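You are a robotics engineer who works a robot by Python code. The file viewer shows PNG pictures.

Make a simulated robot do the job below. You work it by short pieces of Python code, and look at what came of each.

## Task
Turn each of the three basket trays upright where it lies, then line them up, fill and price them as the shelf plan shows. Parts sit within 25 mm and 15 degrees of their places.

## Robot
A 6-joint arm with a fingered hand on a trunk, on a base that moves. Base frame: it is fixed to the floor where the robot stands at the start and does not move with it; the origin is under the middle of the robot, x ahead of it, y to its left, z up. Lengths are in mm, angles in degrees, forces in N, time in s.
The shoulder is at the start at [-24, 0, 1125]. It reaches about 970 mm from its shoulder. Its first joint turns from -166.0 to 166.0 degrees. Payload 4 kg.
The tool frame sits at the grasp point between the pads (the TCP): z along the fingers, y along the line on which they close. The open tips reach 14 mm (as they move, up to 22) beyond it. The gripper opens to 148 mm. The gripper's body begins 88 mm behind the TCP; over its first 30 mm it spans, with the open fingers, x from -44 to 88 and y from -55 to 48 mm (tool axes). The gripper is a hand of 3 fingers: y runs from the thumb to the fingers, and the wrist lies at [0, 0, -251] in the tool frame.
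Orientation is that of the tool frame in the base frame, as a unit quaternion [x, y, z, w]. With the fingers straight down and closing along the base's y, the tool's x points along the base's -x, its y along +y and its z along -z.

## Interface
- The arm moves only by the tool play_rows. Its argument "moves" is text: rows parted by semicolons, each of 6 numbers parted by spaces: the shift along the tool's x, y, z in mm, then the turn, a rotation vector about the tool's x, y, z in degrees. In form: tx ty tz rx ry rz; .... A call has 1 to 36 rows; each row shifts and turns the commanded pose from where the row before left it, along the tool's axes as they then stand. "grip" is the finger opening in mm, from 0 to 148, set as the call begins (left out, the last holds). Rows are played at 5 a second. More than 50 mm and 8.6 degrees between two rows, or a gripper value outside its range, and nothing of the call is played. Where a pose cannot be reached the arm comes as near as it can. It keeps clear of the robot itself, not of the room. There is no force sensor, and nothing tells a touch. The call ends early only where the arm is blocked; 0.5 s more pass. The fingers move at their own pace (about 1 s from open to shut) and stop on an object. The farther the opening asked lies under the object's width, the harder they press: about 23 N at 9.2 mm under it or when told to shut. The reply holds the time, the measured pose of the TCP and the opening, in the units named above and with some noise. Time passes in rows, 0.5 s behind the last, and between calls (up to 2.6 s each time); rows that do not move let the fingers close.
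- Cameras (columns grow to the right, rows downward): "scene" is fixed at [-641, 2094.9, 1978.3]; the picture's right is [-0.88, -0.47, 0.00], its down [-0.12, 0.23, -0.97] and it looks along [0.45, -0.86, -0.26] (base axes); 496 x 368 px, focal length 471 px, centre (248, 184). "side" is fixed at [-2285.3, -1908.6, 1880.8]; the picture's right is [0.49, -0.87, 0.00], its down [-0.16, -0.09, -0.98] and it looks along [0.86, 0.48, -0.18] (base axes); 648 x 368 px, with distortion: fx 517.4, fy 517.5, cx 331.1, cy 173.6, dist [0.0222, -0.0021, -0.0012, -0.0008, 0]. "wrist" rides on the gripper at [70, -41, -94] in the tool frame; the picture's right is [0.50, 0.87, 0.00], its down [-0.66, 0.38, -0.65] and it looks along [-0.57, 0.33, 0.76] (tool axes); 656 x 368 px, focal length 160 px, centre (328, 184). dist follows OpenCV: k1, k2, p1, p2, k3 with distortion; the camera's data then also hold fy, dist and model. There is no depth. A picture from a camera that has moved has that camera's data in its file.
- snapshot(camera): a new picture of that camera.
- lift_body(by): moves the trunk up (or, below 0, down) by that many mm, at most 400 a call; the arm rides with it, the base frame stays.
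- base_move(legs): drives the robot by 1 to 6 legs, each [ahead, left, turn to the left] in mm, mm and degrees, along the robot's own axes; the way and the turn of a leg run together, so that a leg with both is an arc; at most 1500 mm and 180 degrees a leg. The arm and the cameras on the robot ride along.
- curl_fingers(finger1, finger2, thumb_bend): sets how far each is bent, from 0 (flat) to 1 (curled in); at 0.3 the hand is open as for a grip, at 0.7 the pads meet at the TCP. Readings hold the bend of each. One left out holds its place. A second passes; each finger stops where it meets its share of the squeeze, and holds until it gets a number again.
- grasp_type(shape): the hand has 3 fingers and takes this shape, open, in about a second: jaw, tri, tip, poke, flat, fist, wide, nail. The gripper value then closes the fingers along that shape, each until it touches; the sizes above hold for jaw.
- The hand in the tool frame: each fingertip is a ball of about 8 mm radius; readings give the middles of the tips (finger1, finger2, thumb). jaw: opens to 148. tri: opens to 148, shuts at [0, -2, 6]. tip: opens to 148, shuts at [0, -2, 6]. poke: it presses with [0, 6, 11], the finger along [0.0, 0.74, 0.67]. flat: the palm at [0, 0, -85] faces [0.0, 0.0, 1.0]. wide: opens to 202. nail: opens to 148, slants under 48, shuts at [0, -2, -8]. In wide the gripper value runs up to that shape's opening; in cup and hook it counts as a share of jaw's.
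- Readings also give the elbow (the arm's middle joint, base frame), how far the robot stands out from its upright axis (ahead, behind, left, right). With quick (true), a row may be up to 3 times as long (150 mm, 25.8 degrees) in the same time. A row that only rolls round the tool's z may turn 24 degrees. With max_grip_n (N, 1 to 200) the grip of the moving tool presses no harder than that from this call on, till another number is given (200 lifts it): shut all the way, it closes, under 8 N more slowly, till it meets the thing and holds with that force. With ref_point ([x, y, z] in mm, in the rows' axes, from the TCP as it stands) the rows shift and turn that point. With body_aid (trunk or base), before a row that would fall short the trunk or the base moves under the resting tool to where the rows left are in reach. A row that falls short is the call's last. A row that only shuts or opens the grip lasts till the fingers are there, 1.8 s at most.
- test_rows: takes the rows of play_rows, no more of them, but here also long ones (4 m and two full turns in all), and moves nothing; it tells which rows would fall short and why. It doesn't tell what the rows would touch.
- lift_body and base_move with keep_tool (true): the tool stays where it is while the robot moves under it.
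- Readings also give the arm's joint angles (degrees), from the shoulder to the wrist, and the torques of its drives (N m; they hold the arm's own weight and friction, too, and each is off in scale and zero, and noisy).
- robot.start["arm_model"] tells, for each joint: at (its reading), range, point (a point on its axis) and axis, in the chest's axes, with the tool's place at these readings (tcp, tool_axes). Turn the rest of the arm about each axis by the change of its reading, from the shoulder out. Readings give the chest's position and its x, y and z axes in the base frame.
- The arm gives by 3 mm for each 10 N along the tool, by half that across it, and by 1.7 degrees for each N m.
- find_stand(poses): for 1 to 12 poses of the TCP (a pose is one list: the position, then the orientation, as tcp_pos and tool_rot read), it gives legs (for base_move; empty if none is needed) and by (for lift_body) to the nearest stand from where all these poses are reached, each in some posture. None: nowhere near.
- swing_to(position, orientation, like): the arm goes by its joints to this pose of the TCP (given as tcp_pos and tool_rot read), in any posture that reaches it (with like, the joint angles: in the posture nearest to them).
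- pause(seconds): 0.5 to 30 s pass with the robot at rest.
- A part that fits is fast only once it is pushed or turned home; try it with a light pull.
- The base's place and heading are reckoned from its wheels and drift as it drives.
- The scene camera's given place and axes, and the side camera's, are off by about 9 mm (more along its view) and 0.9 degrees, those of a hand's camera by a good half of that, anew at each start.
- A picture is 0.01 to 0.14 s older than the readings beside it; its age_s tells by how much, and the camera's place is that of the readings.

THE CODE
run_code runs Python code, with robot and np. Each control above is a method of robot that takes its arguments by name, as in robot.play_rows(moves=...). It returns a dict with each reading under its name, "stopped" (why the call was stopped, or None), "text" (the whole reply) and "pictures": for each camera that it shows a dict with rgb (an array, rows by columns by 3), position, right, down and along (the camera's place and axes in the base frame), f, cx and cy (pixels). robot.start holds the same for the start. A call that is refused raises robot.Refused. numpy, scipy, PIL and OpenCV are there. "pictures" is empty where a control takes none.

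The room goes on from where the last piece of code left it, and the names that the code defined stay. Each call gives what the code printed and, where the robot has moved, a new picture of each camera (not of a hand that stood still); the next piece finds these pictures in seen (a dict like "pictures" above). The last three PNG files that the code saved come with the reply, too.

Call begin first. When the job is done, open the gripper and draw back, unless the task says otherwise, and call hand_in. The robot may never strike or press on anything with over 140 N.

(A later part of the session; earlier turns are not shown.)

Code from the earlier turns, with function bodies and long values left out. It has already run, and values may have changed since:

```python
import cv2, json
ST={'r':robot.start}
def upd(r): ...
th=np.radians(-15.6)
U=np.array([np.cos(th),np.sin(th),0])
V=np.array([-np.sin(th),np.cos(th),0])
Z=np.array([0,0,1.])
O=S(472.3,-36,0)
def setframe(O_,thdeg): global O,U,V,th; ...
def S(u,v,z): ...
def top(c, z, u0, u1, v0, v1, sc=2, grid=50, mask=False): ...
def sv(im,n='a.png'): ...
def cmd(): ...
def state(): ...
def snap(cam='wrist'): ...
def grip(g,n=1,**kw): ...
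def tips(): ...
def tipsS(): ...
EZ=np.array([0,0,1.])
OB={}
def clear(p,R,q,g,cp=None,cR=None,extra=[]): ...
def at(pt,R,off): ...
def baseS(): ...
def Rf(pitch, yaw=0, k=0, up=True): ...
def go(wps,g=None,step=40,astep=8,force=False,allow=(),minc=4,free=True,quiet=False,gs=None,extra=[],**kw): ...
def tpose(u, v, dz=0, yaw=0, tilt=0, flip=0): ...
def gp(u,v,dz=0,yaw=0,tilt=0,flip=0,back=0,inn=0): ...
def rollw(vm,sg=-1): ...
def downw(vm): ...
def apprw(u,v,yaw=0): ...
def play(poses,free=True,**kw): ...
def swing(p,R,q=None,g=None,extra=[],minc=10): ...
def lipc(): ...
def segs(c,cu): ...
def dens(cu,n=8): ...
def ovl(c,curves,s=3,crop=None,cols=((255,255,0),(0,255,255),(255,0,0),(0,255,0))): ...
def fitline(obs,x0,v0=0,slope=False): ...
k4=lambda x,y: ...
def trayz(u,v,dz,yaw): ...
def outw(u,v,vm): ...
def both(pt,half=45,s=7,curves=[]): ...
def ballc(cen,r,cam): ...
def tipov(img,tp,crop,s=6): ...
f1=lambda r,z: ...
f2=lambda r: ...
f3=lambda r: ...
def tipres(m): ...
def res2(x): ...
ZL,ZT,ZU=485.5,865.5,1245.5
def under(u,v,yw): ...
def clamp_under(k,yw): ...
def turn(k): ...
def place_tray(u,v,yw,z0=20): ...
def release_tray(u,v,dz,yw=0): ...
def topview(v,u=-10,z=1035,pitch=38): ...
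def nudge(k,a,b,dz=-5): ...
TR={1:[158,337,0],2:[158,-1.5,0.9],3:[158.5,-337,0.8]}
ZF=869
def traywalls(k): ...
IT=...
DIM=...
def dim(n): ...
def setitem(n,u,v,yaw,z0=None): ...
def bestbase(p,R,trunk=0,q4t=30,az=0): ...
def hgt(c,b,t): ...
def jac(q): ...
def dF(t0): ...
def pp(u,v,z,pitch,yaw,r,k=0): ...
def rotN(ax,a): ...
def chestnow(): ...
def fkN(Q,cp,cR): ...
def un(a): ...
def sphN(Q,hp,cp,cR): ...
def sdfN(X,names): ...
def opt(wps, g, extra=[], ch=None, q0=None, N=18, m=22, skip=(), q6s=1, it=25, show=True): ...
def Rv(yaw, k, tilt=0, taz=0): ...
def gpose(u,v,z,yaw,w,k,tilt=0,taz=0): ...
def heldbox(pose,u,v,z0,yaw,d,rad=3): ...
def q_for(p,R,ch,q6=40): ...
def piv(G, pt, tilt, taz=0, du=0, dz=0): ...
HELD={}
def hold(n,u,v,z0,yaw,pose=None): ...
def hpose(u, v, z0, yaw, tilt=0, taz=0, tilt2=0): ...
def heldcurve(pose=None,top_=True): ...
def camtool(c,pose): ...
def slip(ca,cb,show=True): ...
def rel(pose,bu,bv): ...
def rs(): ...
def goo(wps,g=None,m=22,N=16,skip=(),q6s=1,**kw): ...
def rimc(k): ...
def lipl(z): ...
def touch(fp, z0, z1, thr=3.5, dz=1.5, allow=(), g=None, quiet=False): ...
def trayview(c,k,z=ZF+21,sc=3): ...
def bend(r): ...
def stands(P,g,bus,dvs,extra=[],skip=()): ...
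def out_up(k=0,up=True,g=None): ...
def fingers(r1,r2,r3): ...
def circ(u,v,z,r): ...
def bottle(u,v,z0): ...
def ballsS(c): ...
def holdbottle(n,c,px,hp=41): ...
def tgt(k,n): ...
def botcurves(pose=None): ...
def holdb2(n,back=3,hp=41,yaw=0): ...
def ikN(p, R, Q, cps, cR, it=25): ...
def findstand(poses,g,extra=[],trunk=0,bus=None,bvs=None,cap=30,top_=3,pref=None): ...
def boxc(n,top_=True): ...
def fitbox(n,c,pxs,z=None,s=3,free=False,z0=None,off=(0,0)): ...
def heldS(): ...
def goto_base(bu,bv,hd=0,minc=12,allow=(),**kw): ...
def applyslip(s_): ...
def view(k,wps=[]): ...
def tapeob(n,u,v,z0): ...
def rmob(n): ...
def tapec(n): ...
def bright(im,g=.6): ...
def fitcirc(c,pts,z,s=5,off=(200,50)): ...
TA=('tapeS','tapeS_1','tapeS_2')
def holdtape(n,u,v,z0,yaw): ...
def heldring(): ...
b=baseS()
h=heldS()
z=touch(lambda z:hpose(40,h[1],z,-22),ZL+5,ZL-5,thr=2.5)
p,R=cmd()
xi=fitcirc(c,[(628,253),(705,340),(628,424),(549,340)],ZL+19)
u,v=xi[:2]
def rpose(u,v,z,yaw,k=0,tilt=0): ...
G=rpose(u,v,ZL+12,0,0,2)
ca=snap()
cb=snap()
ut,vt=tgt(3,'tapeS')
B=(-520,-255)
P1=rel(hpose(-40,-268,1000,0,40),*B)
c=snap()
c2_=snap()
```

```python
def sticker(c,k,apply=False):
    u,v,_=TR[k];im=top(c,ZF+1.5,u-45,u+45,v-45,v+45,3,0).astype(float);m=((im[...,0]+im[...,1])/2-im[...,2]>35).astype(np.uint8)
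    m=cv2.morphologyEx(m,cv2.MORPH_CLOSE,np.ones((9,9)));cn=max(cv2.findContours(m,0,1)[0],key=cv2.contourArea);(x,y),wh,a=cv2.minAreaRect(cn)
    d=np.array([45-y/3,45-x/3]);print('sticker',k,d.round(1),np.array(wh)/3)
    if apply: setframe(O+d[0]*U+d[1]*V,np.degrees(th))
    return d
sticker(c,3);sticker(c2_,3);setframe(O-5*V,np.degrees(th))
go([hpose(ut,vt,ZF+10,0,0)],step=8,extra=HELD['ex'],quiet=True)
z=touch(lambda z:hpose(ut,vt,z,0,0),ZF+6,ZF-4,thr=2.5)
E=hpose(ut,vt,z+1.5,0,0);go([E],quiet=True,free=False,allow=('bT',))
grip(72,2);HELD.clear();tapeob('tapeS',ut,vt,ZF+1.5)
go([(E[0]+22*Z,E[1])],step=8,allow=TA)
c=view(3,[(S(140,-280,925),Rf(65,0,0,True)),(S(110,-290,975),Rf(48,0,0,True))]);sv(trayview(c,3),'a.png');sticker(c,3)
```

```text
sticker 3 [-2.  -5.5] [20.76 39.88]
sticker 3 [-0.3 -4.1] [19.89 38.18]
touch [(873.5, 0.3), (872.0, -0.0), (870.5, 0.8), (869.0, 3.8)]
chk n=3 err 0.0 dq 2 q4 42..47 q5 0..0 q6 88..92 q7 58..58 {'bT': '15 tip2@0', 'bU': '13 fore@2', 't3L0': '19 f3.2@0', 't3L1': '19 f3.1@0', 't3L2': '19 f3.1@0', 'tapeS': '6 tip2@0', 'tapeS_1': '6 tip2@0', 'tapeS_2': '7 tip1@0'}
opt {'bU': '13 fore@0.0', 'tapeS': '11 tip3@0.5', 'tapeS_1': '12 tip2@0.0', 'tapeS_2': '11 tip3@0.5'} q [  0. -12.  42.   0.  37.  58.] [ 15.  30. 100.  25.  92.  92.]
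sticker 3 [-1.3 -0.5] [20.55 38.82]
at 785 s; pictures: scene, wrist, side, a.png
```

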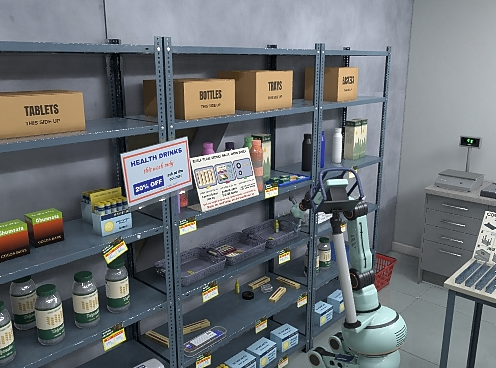

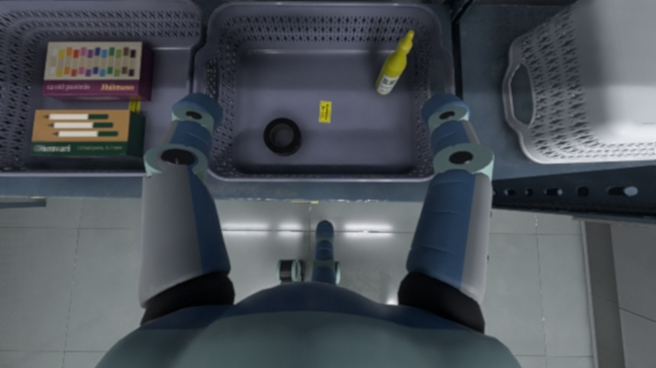

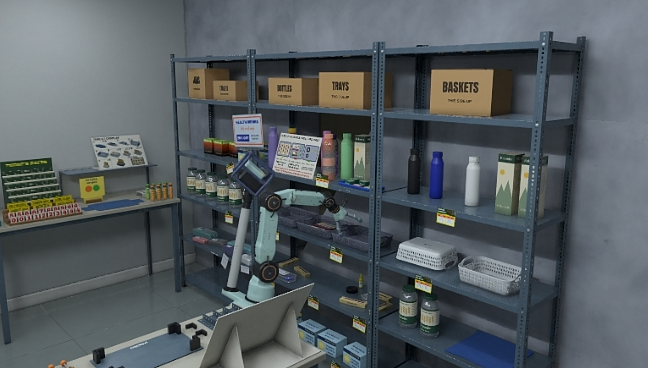

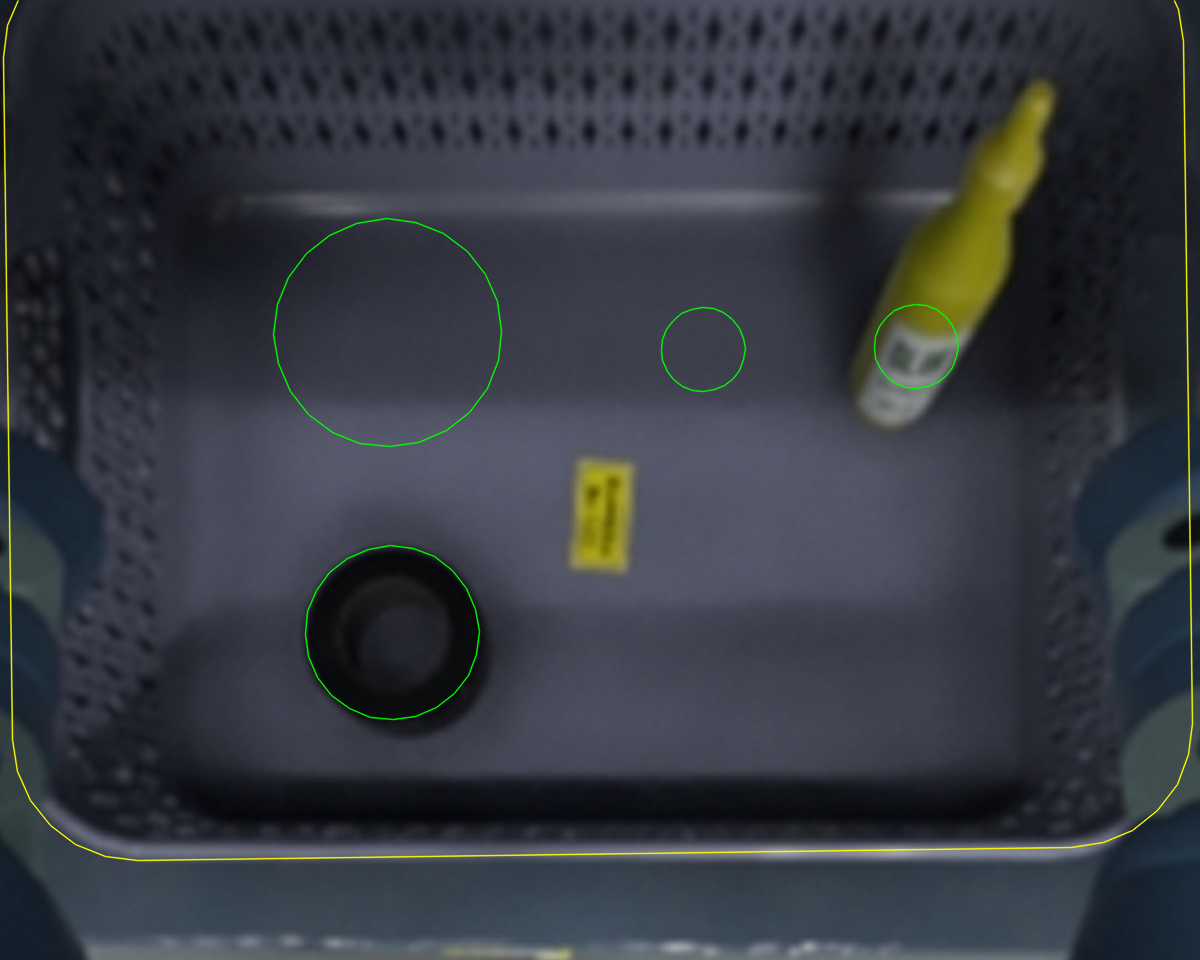

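```python
DIM['tapeW']=(75,75,24);tapeob('tapeW',234,-192,ZL)
ps=[pp(234,-192,ZL+13,42,-20,51),pp(208,-182,ZL+48,42,-20,51)]
B=findstand(ps,[50,62,62],bvs=np.arange(-230,100,30))
out_up()
if baseS()[1]<-230: goto_base(baseS()[0]-40,B[1])
goto_base(*B);fingers(55,64,64)
goo([(S(-120,B[1],800),Rf(60,0,0,True)),pp(0,-110,ZL+100,62,-8,51),pp(120,-140,ZL+70,50,-15,51),ps[1]],m=30)
upd(robot.pause(seconds=.5));c=snap();state()
sv(bright(ovl(c,tapec('tapeW')+bottle(329,-188,ZL),5,(200,50,480,280))),'a.png')
```

```text
[-615 -170] score 18 [([-3, 76, 28, -47, 24, 120], 45), ([-4, 63, 50, -67, 20, 142], 18)]
[-615 -110] score 18 [([2, 75, 28, -40, 21, 111], 51), ([1, 62, 50, -64, 15, 137], 17)]
[-615 -140] score 18 [([-1, 75, 29, -45, 22, 116], 49), ([-1, 62, 50, -67, 17, 140], 17)]
opt {} q [ -2. -26. 100.  -1.  37.  61.] [ 15. -12. 112.  23.  45.  92.]
base [-558.42 -166.21    0.15]
base [-613.13 -172.32   -0.05]
opt {} q [-10. -27.  50. -74.  20.  61.] [ -2.  63. 112.  -1.  46. 155.]
t 798.1 tcpS [ 219.76 -185.92  557.5 ] z [0.7, -0.25, -0.67] y [0.02, -0.93, 0.37] gap 90.4 q [ -4.2  62.7  49.8 -67.1  19.9 141.6] trunk -2.0
at 798 s; pictures: scene, wrist, side, a.png
```

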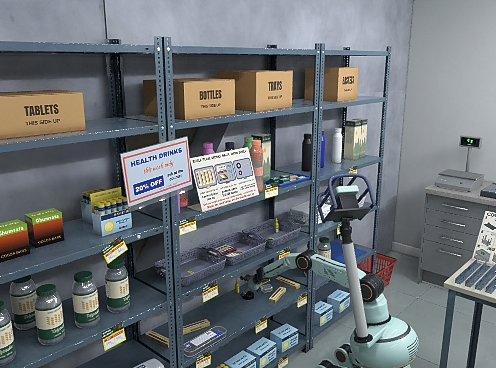

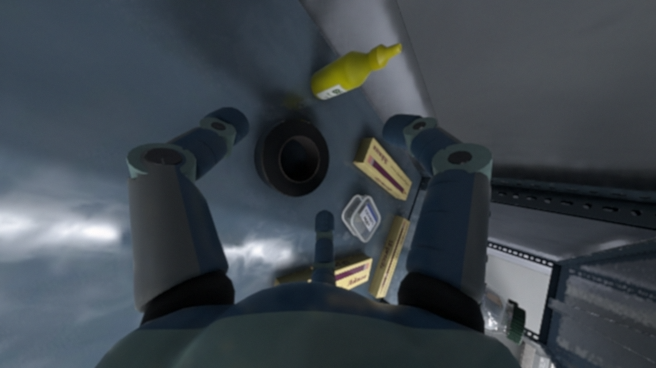

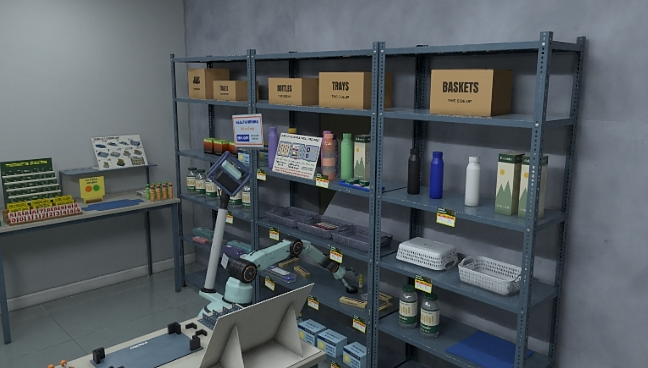

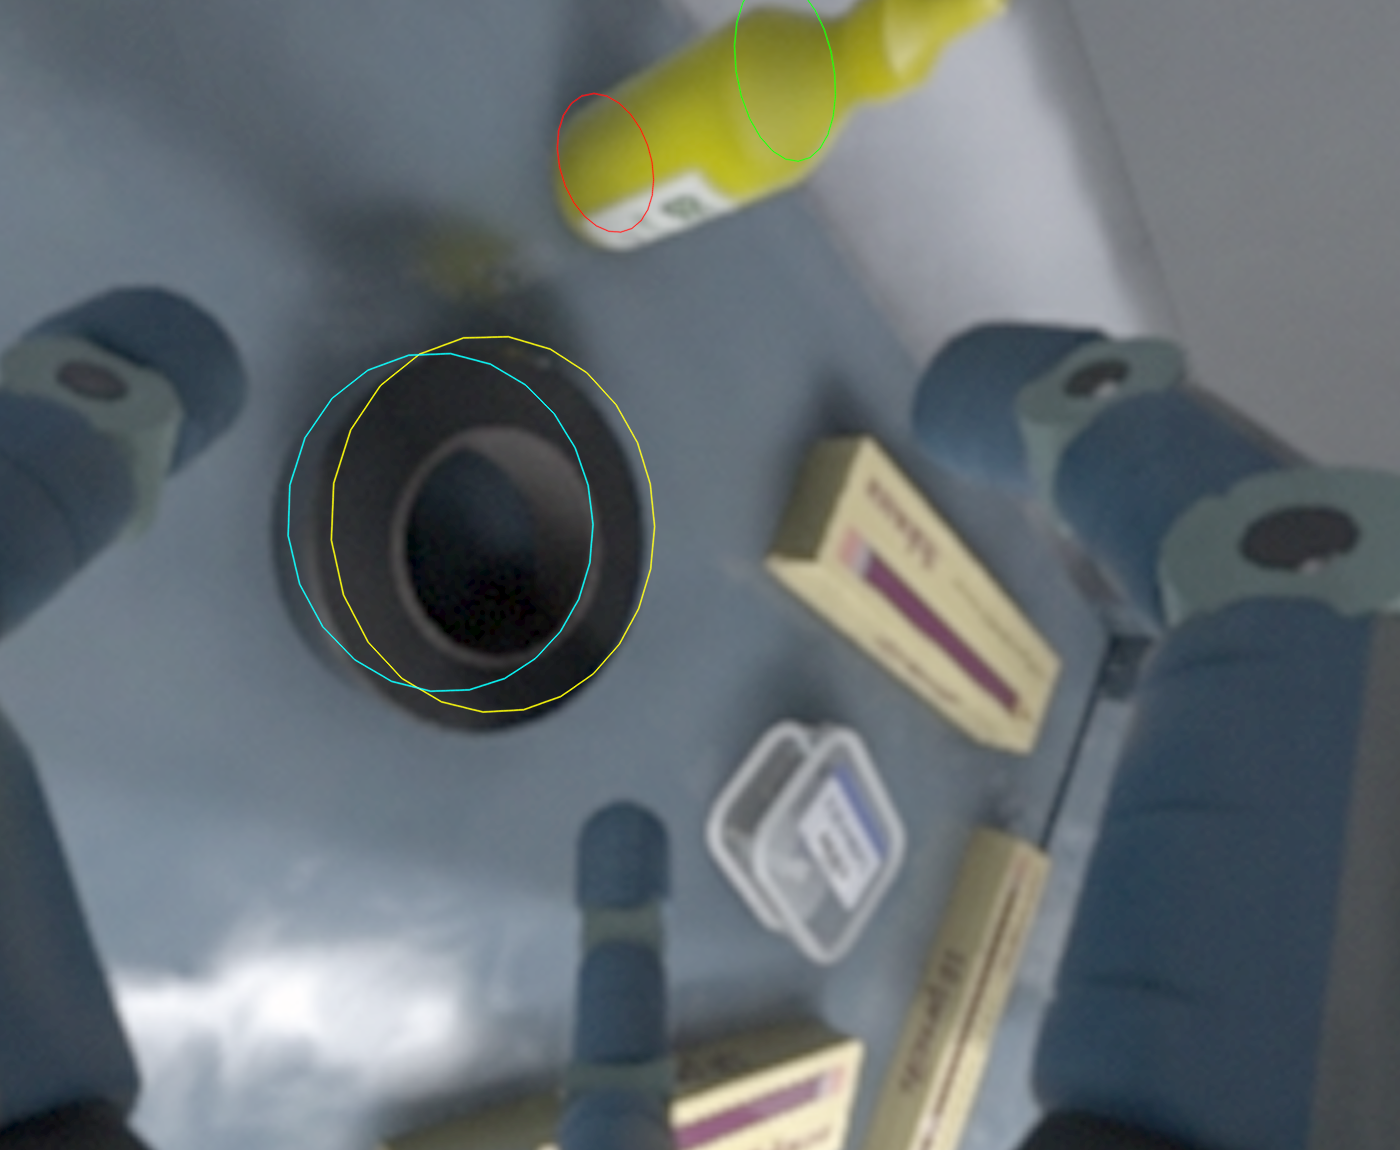

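```python
xw=fitcirc(c,[(490,348),(600,405),(645,530),(600,665),(480,731),(360,670),(315,540),(370,400)],ZL+24)
xi=fitcirc(c,[(500,426),(603,545),(495,665),(394,545)],ZL+24)
xb=fitcirc(c,[(273,530),(300,430),(310,640)],ZL)
u,v=(xw[:2]+xi[:2])/2;D=2*xw[2];DIM['tapeW']=(D,D,24);tapeob('tapeW',u,v,ZL);rr=(D+13)/1.732;print(rr)
TA=('tapeW','tapeW_1','tapeW_2')
go([pp(u,v,ZL+36,42,-20,rr)],step=12)
fingers(55,rr+8,rr+8)
go([pp(u,v,ZL+14.5,42,-20,rr)],step=8,allow=TA+('bL',))
upd(robot.pause(seconds=.5));c=snap();print(tipsS())
sv(bright(ovl(c,tapec('tapeW')+ballsS(c),6,(210,90,420,260))),'a.png')
```

```text
[ 230.2 -190.9   37.6] [ 0.1  0.6 -0.  -0.9  0.7  0.3 -0.1 -0.6]
[ 230.2 -192.    24.1] [-0.1  0.1 -0.1  0.2]
[ 231.3 -191.6   38.6] [-0.  0.  0.]
50.93443308277569
chk n=3 err 0.0 dq 6 q4 37..50 q5 -67..-53 q6 20..22 q7 127..142 {'bT': '20 fore@0', 'tapeW': '14 tip2@1', 'tapeW_1': '8 tip3@2', 'tapeW_2': '18 tip3@2'}
chk n=3 err 0.0 dq 1 q4 33..36 q5 -53..-52 q6 22..22 q7 125..126 {'bL': '3 tip3@2', 'tapeW': '10 tip2@2', 'tapeW_1': '2 tip3@0', 'tapeW_2': '13 tip3@0'}
[[ 282.61 -208.    560.19]
 [ 210.54 -237.03  495.95]
 [ 245.89 -139.52  496.45]]
at 801 s; pictures: scene, wrist, side, a.png
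```

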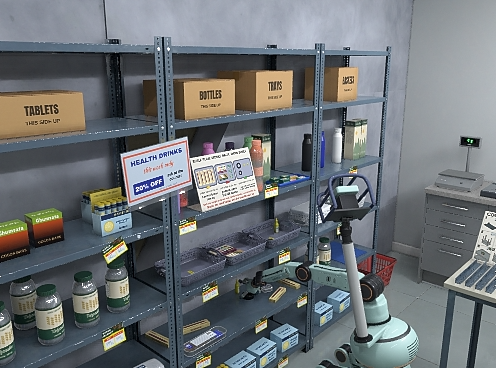

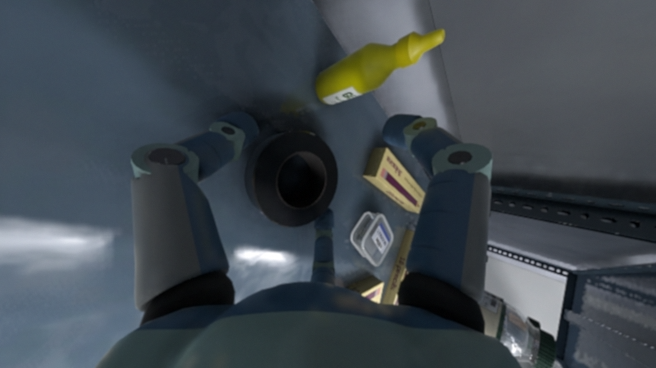

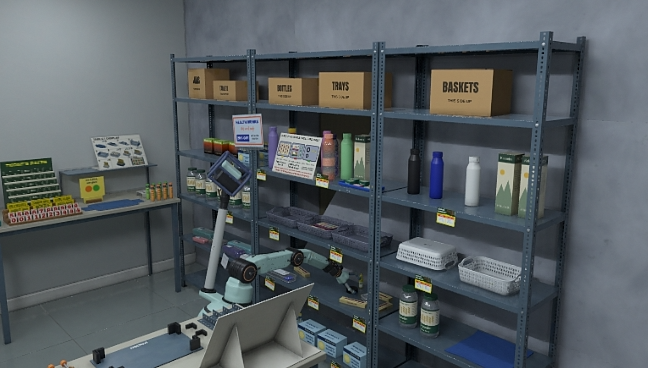

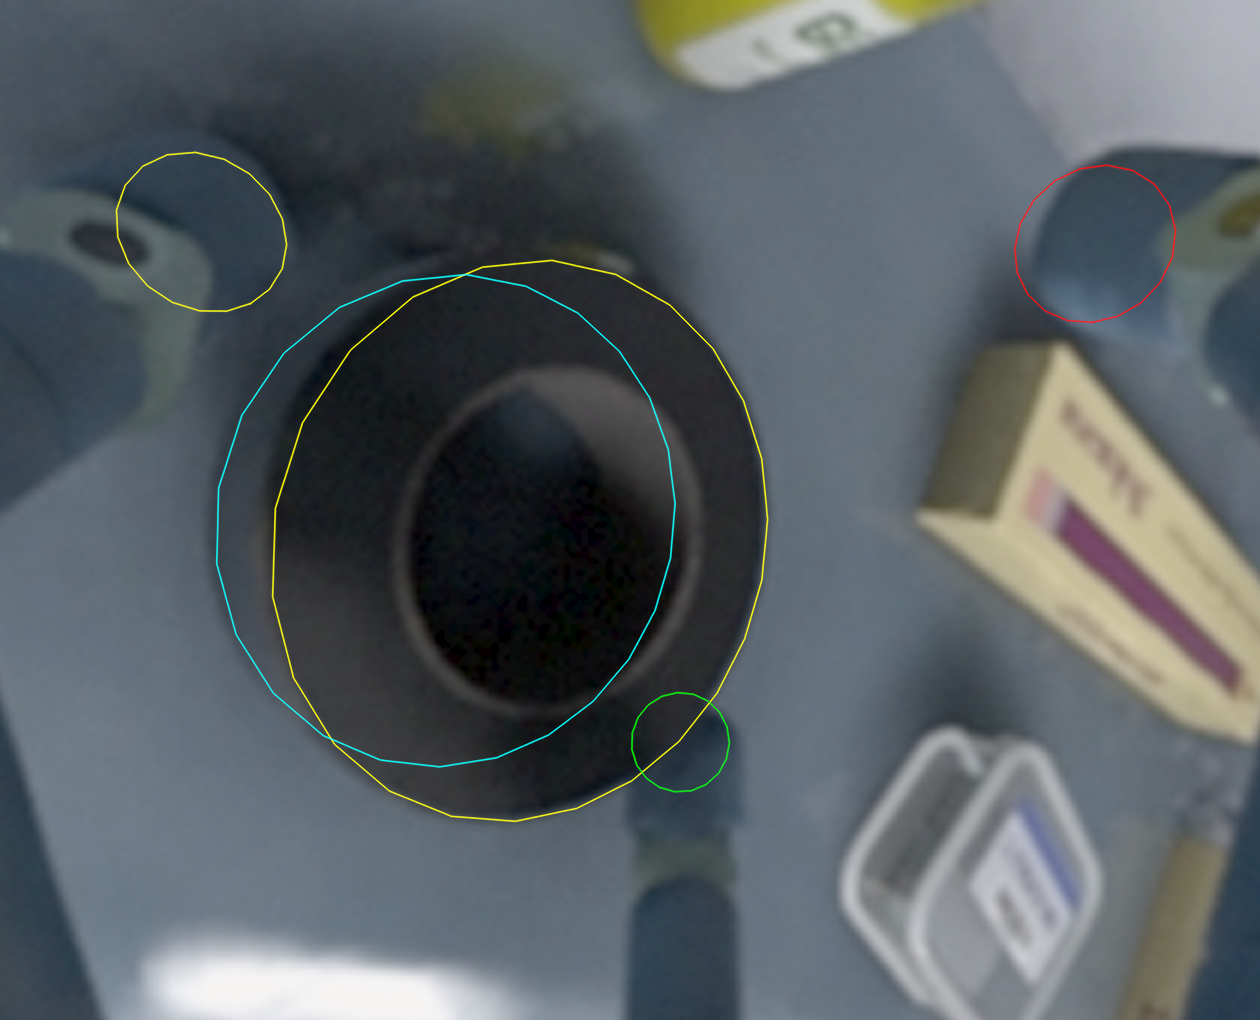

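```python
grip_=fingers(55,46,50.5);print(tips(),tipsS());ca=snap()
holdtape('tapeW',u,v,ZL,-20)
go([hpose(u-3,v+2,ZL+8,-20),hpose(u-22,v+12,ZL+16,-20)],step=6,extra=HELD['ex'],allow=('bL',))
upd(robot.pause(seconds=1));cb=snap();print(tips());upd(robot.pause(seconds=3));cc=snap();print(tips())
sv(bright(np.hstack([ovl(x,cu,3,(210,90,420,260)) for x,cu in((ca,[circ(u,v,ZL+24,37.6)]),(cb,heldring()),(cc,heldring()))])),'a.png')
```

```text
[[ 49.3  27.9   6.3]
 [-45.4  28.    6.3]
 [  0.1 -49.6   6. ]] [[ 282.61 -208.    559.89]
 [ 215.06 -233.69  498.7 ]
 [ 245.74 -149.13  499.87]]
chk n=6 err 0.0 dq 4 q4 33..49 q5 -70..-52 q6 19..22 q7 126..145 {'bL': '4 held@0'}
[[ 49.3  27.9   6.3]
 [-45.3  29.4   5.4]
 [  0.2 -48.5   6. ]]
[[ 49.3  27.9   6.3]
 [-45.3  29.4   5.4]
 [  0.2 -48.5   6. ]]
at 808 s; pictures: scene, wrist, side, a.png
```

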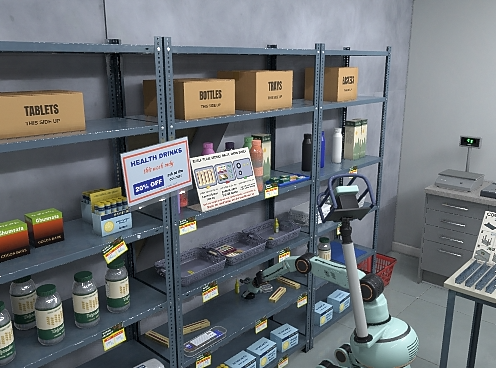

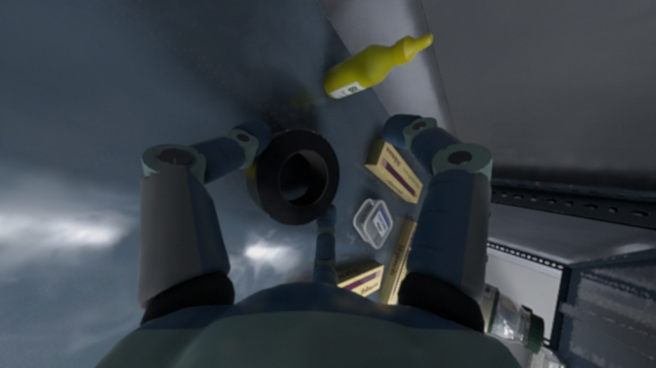

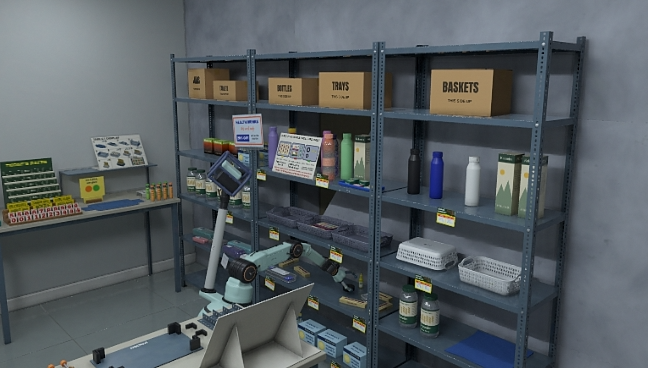

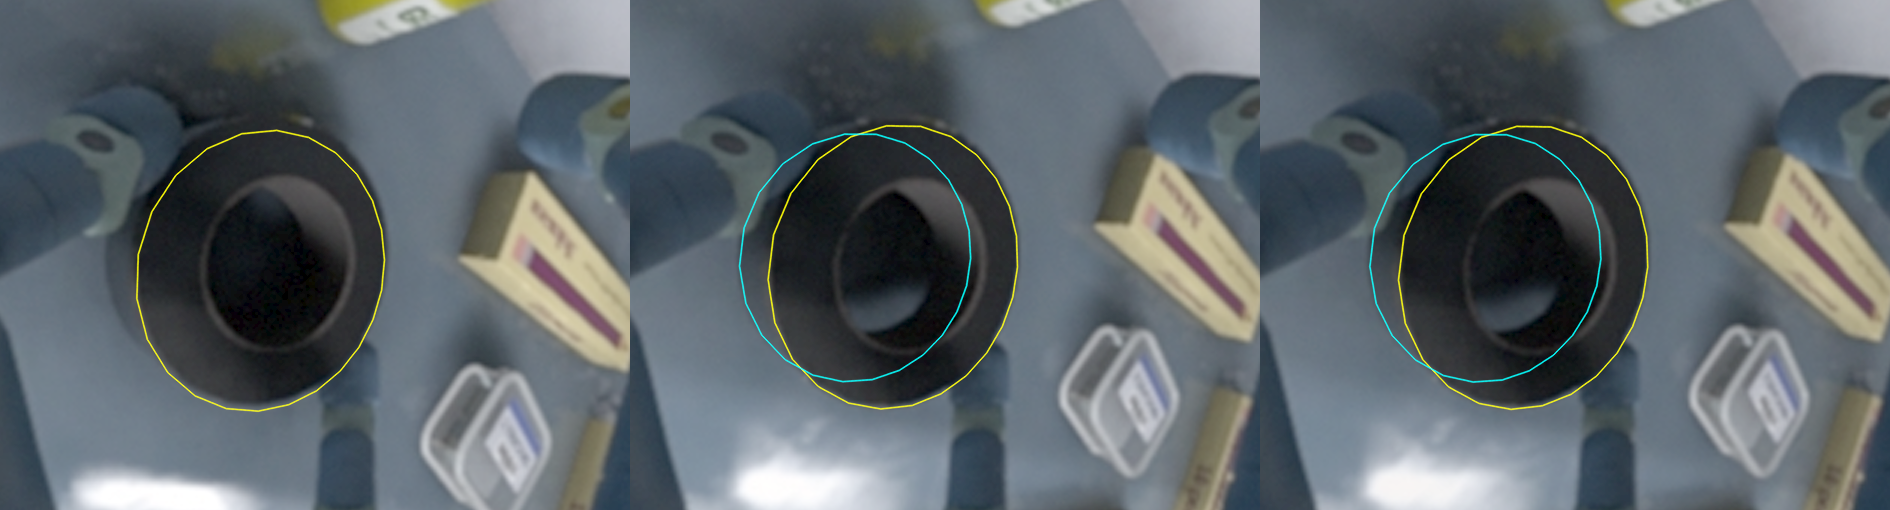

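```python
ut,vt=tgt(3,'tapeW');print(ut,vt)
B=(-575,-240)
Ef=hpose(ut,vt-2,ZF+3,3);print({k:(round(float(x[0])),x[1]) for k,x in clear(*Ef,None,[55,57,57],extra=HELD['ex']).items() if x[0]<20})
P1=rel(hpose(-60,-268,975,3,0),*B)
goo([hpose(120,-130,ZL+40,-15,-8),hpose(0,-110,ZL+85,-8,-20),hpose(-120,-170,800,0,-15),P1],m=30,step=30,astep=6,N=20)
goto_base(*B);upd(robot.pause(seconds=.5));c=snap();state();print(tips())
sv(bright(ovl(c,heldring()+[rimc(3),circ(*TR[3][:2],ZF+1.5,5)],2),.8),'a.png');sticker(c,3)
```

```text
207.51777357672506 -266.3087143023914
{'bT': (6, 'held'), 't3L0': (11, 'f3.2'), 't3L1': (15, 'f3.1'), 't3B2': (13, 'tip1'), 't3L2': (19, 'f3.1')}
opt {'bL': '16 held@0.0'} q [ -8. -18.  48. -82.  19.  37.] [  8.  65. 109.  19.  38. 151.]
base [-577.23 -238.92   -0.15]
t 817.8 tcpS [ -49.18 -265.67 1014.1 ] z [0.74, 0.04, -0.67] y [0.38, -0.85, 0.37] gap 76.6 q [  7.6 -18.3 108.5  19.1  29.5  37.7] trunk -2.0
[[ 49.3  27.9   6.3]
 [-45.3  29.4   5.4]
 [  0.2 -48.5   6. ]]
sticker 3 [-2.4 -1.7] [20.69 40.75]
at 818 s; pictures: scene, wrist, side, a.png
```

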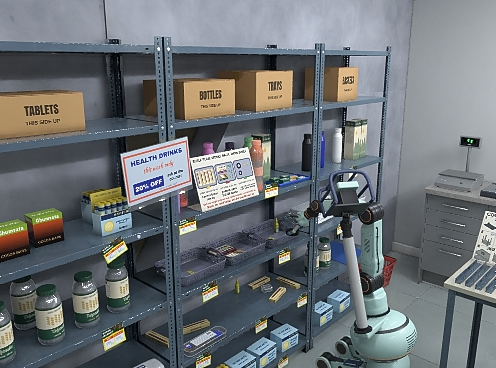

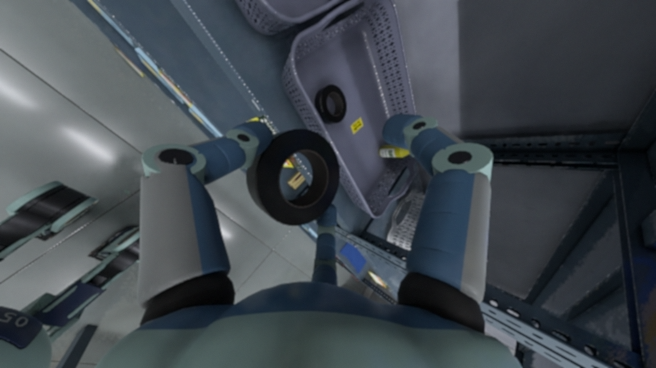

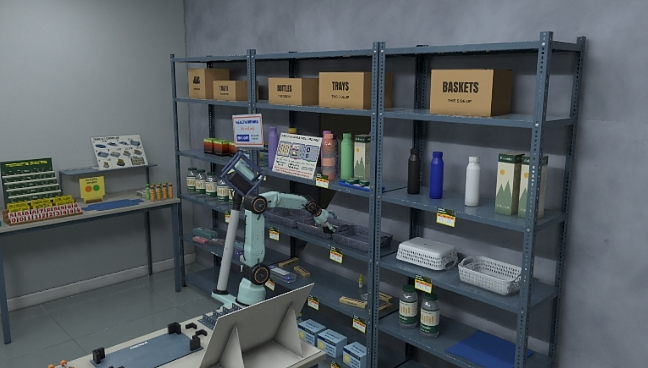

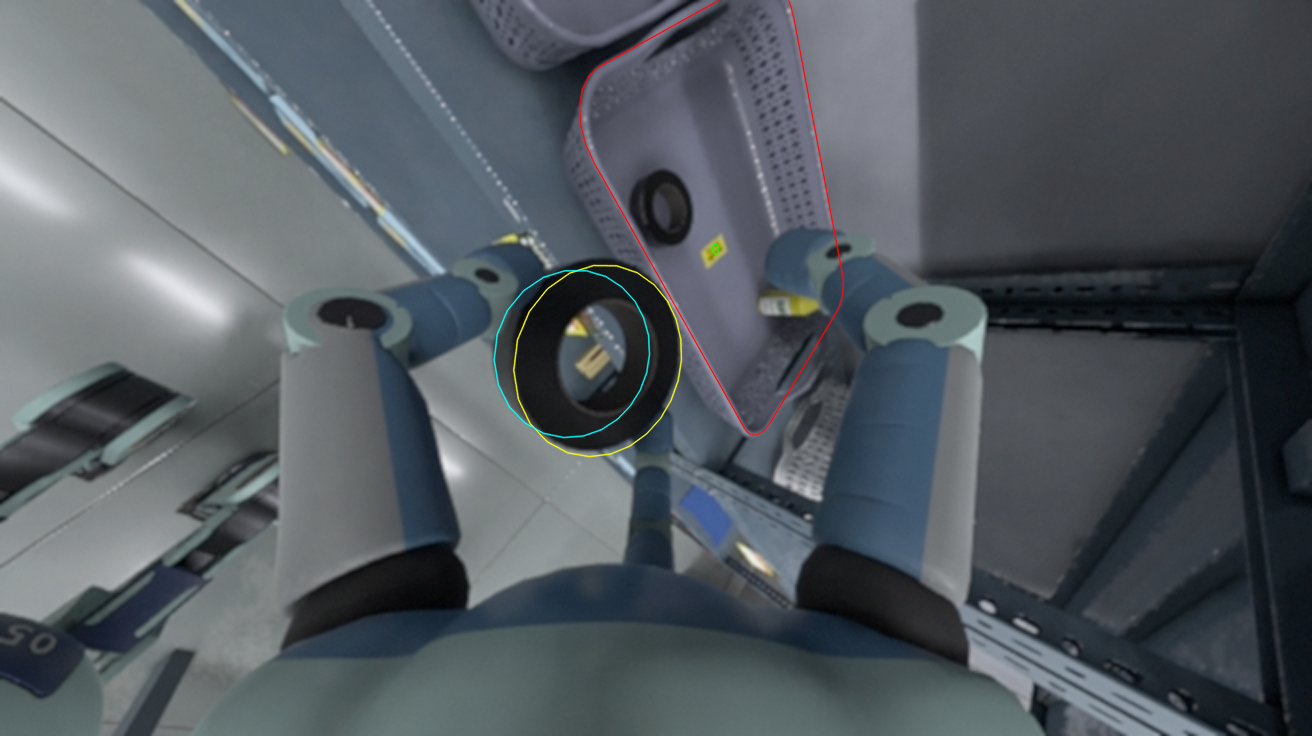

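```python
setframe(O-1.5*U-1.5*V,np.degrees(th))
goo([hpose(80,-275,962,3),hpose(170,-272,925,3),hpose(ut-3,vt-3,ZF+16,3)],step=20,astep=4,N=16)
z=touch(lambda z:hpose(ut,vt-1,z,3),ZF+7,ZF-5,thr=2.5)
E=hpose(ut,vt-1,z+1.5,3);go([E],quiet=True,free=False,allow=('bT',))
fingers(55,57,57);HELD.clear();tapeob('tapeW',ut,vt,ZF+1.5)
go([(E[0]+30*Z-5*U,E[1])],step=8,allow=TA+('bT',))
c=view(3,[(S(120,-290,975),Rf(45,0,0,True))]);sv(trayview(c,3),'a.png');sticker(c,3)
```

```text
opt {} q [  4. -18.  60.  12.  30.  37.] [  8.  26. 108.  20.  32.  46.]
touch [(874.5, -0.0), (873.0, 0.8), (871.5, 0.6), (870.0, 1.4), (868.5, 3.3)]
chk n=4 err 0.0 dq 1 q4 59..61 q5 11..12 q6 31..34 q7 46..47 {'bT': '15 tip2@0', 't3L0': '10 f3.2@0', 't3L1': '14 f3.1@0', 't3B2': '18 tip1@0', 't3L2': '18 f3.1@2', 'tapeW': '11 tip2@0', 'tapeW_1': '4 tip2@1', 'tapeW_2': '3 tip3@1'}
opt {'t3L1': '14 f3.2@0.0', 'tapeW_1': '11 tip2@0.0', 'tapeW_2': '12 tip3@0.0'} q [ 4. -4. 59. 11. 34. 47.] [16. 25. 89. 22. 39. 94.]
sticker 3 [-1.2 -0.6] [20.48 39.27]
at 833 s; pictures: scene, wrist, side, a.png
```

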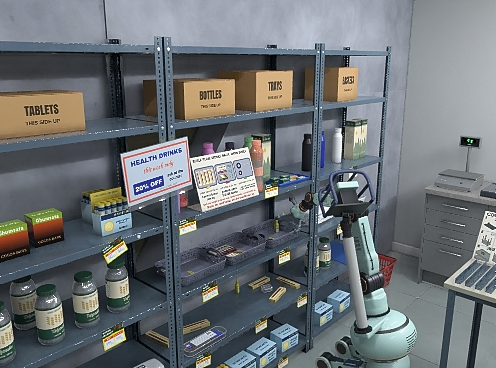

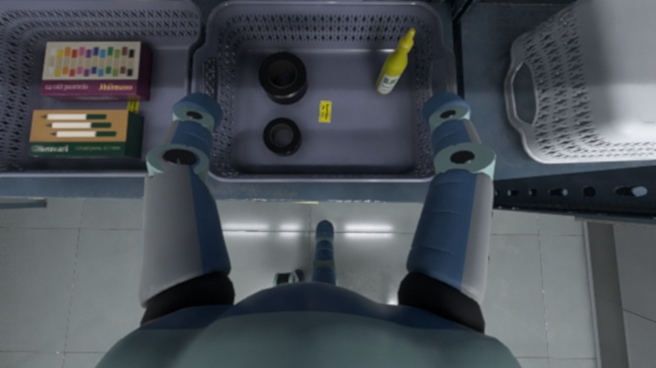

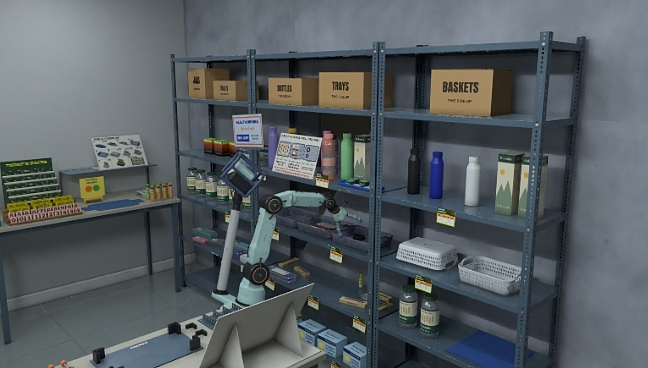

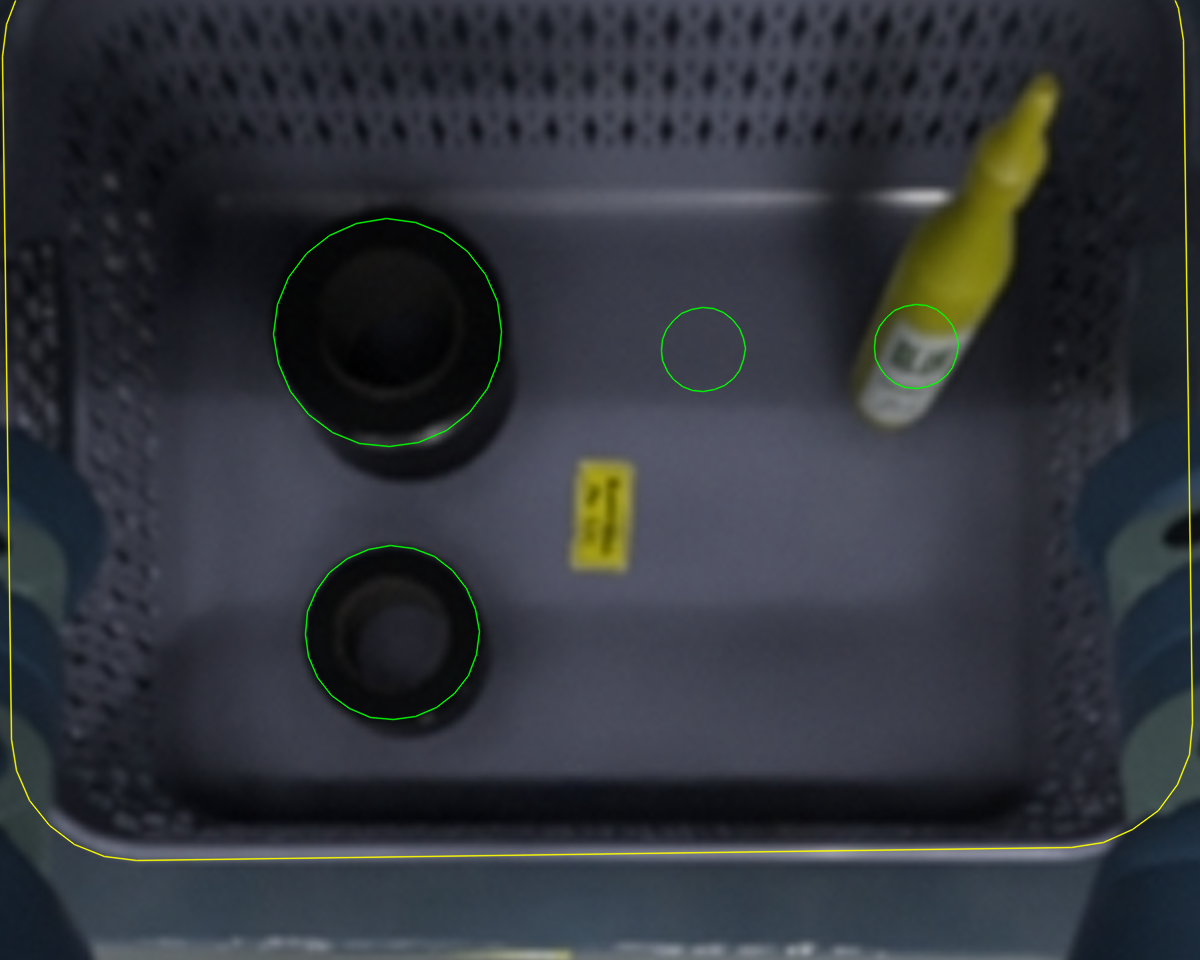

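```python
setitem('g2',326,-188,0);OB['g2']=(OB['g2'][0],np.array([11,11,48.5]),0)
ps=[pp(326,-188,ZL+41,27,0,25),pp(306,-188,ZL+54,27,0,25),pp(240,-188,ZL+52,27,0,25),pp(100,-150,ZL+52,27,0,25),pp(-60,-120,ZL+90,27,0,25)]
B=findstand(ps,[82,45,45],bvs=np.arange(-60,300,30))
```

```text
[-465  180] score 17 [([31, 79, 31, 98, 31, -47], 38), ([32, 72, 45, 108, 33, -59], 16), ([35, 63, 67, 121, 41, -78], 26), ([40, 53, 101, 132, 58, -100], 99), ([53, 44, 128, 125, 72, -113], 210)]
[-450  210] score 16 [([34, 82, 26, 94, 33, -43], 44), ([35, 74, 42, 104, 35, -56], 18), ([38, 65, 64, 117, 42, -75], 26), ([44, 54, 98, 127, 58, -98], 99), ([58, 46, 125, 120, 72, -111], 212)]
[-480  150] score 11 [([28, 78, 33, 101, 28, -50], 37), ([29, 71, 46, 112, 31, -62], 17), ([32, 62, 68, 125, 39, -81], 28), ([37, 51, 102, 136, 57, -102], 100), ([49, 43, 130, 130, 73, -115], 208)]
at 833 s; pictures: none, as the robot has not moved
```

```python
out_up();goto_base(-560,180);fingers(82,46,46)
P0=rel(pp(0,-130,ZL+80,27,0,25),-468,180)
goo([(S(-120,0,800),Rf(50,0,0,True)),P0],m=35)
goto_base(-468,180)
goo([pp(240,-188,ZL+52,27,0,25)],m=25,N=8)
upd(robot.pause(seconds=.5));c=snap();state()
sv(bright(ovl(c,bottle(326,-188,ZL)+[boxc('pC')],5,(200,50,480,280)),.8),'a.png')
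```

```text
opt {} q [ -0. -18.  89.  -0.  39.  60.] [ 16.  -4. 104.  22.  45.  94.]
base [-560.34  184.12   -0.25]
opt {} q [  -1.  -18.  104.   -2.   45. -108.] [ 47.  46. 118. 129.  67.  62.]
base [-468.19  182.05   -0.35]
opt {} q [  35.   47.   65.  120.   41. -108.] [ 48.  64. 118. 128.  67. -76.]
t 849.8 tcpS [ 241.05 -188.6   552.5 ] z [0.89, 0.0, -0.45] y [0.23, -0.87, 0.45] gap 97.6 q [ 34.9  64.1  64.9 120.3  40.5 -76.5] trunk -2.0
at 850 s; pictures: scene, wrist, side, a.png
```

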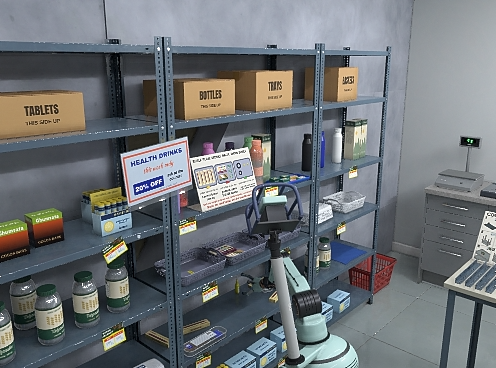

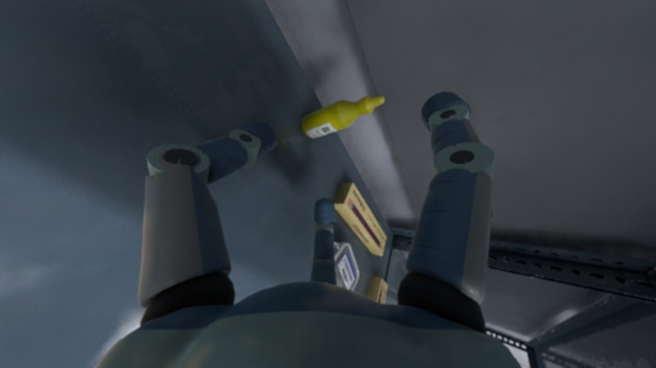

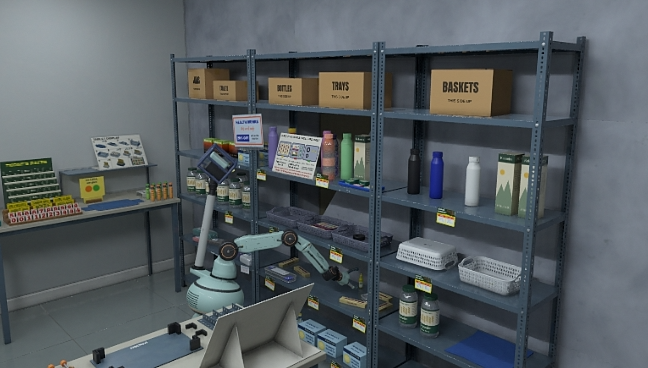

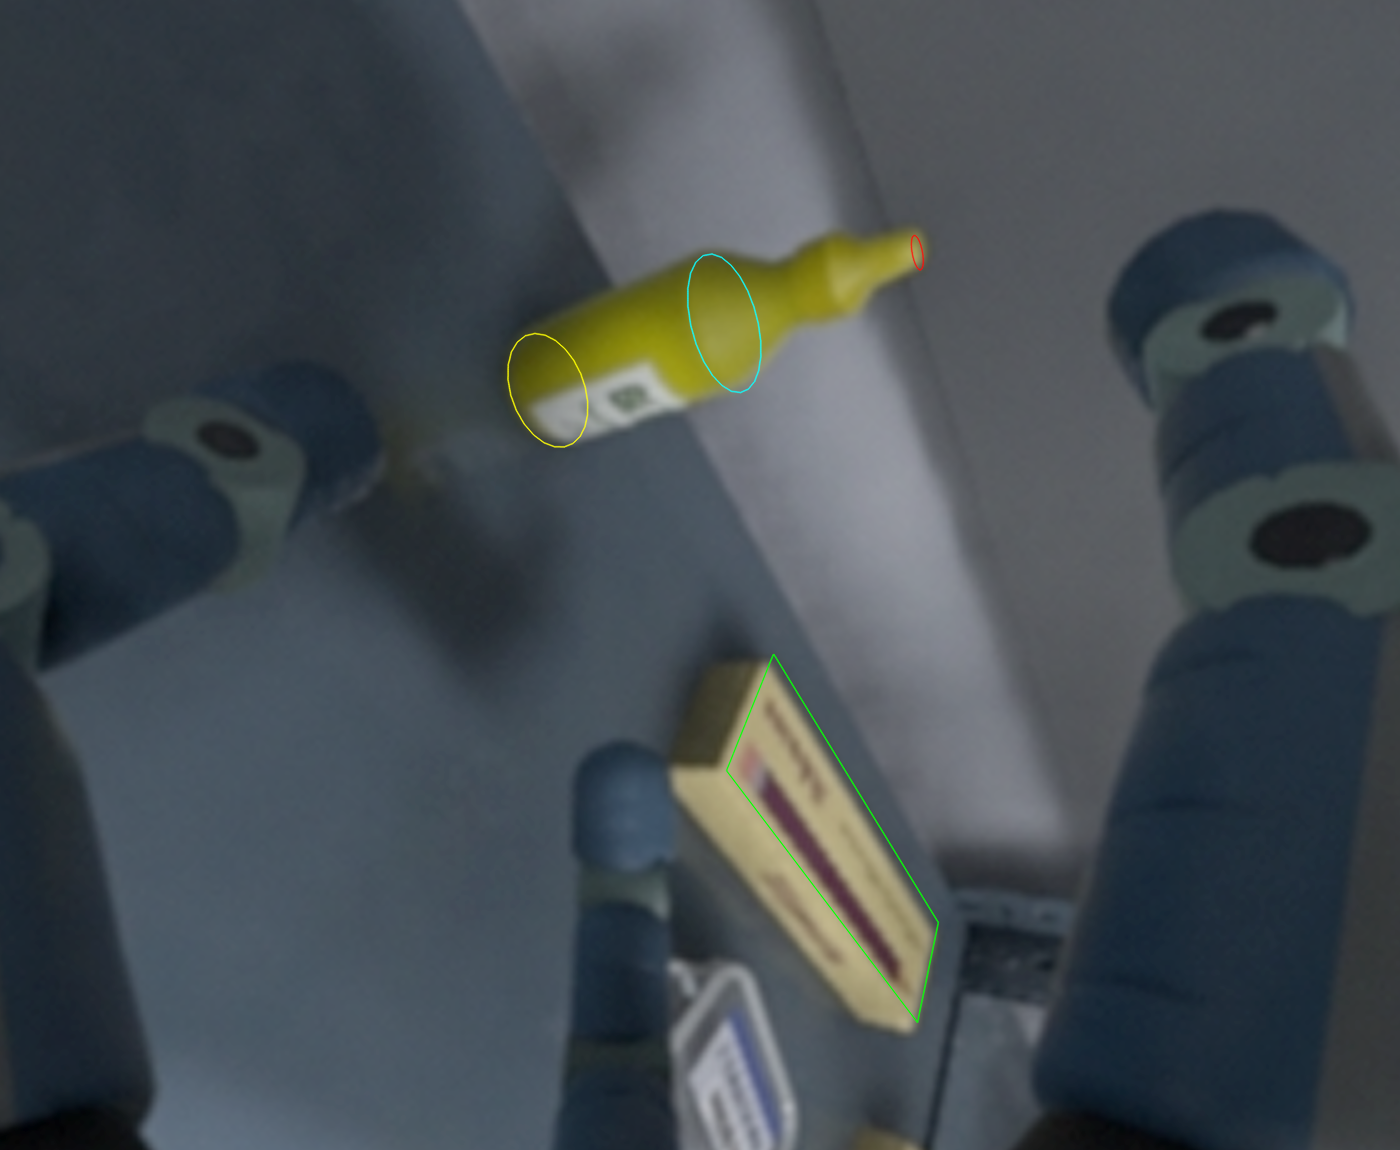

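```python
u,v=325.5,-187.5;cg2=c
go([pp(300,v,ZL+50,27,0,25),pp(u,v,ZL+41,27,0,25)],step=15,allow=('g2',))
fingers(82,32,32);c=snap();print(tipsS())
sv(bright(ovl(c,bottle(u,v,ZL)+[circ(u,v,ZL+41,14)]+ballsS(c),6,(220,100,420,240)),.8),'a.png')
```

```text
chk n=6 err 0.0 dq 11 q4 25..65 q5 93..120 q6 30..40 q7 -76..-42 {}
[[ 370.59 -189.77  610.91]
 [ 325.64 -217.66  523.37]
 [ 326.35 -162.08  523.64]]
at 853 s; pictures: scene, wrist, side, a.png
```

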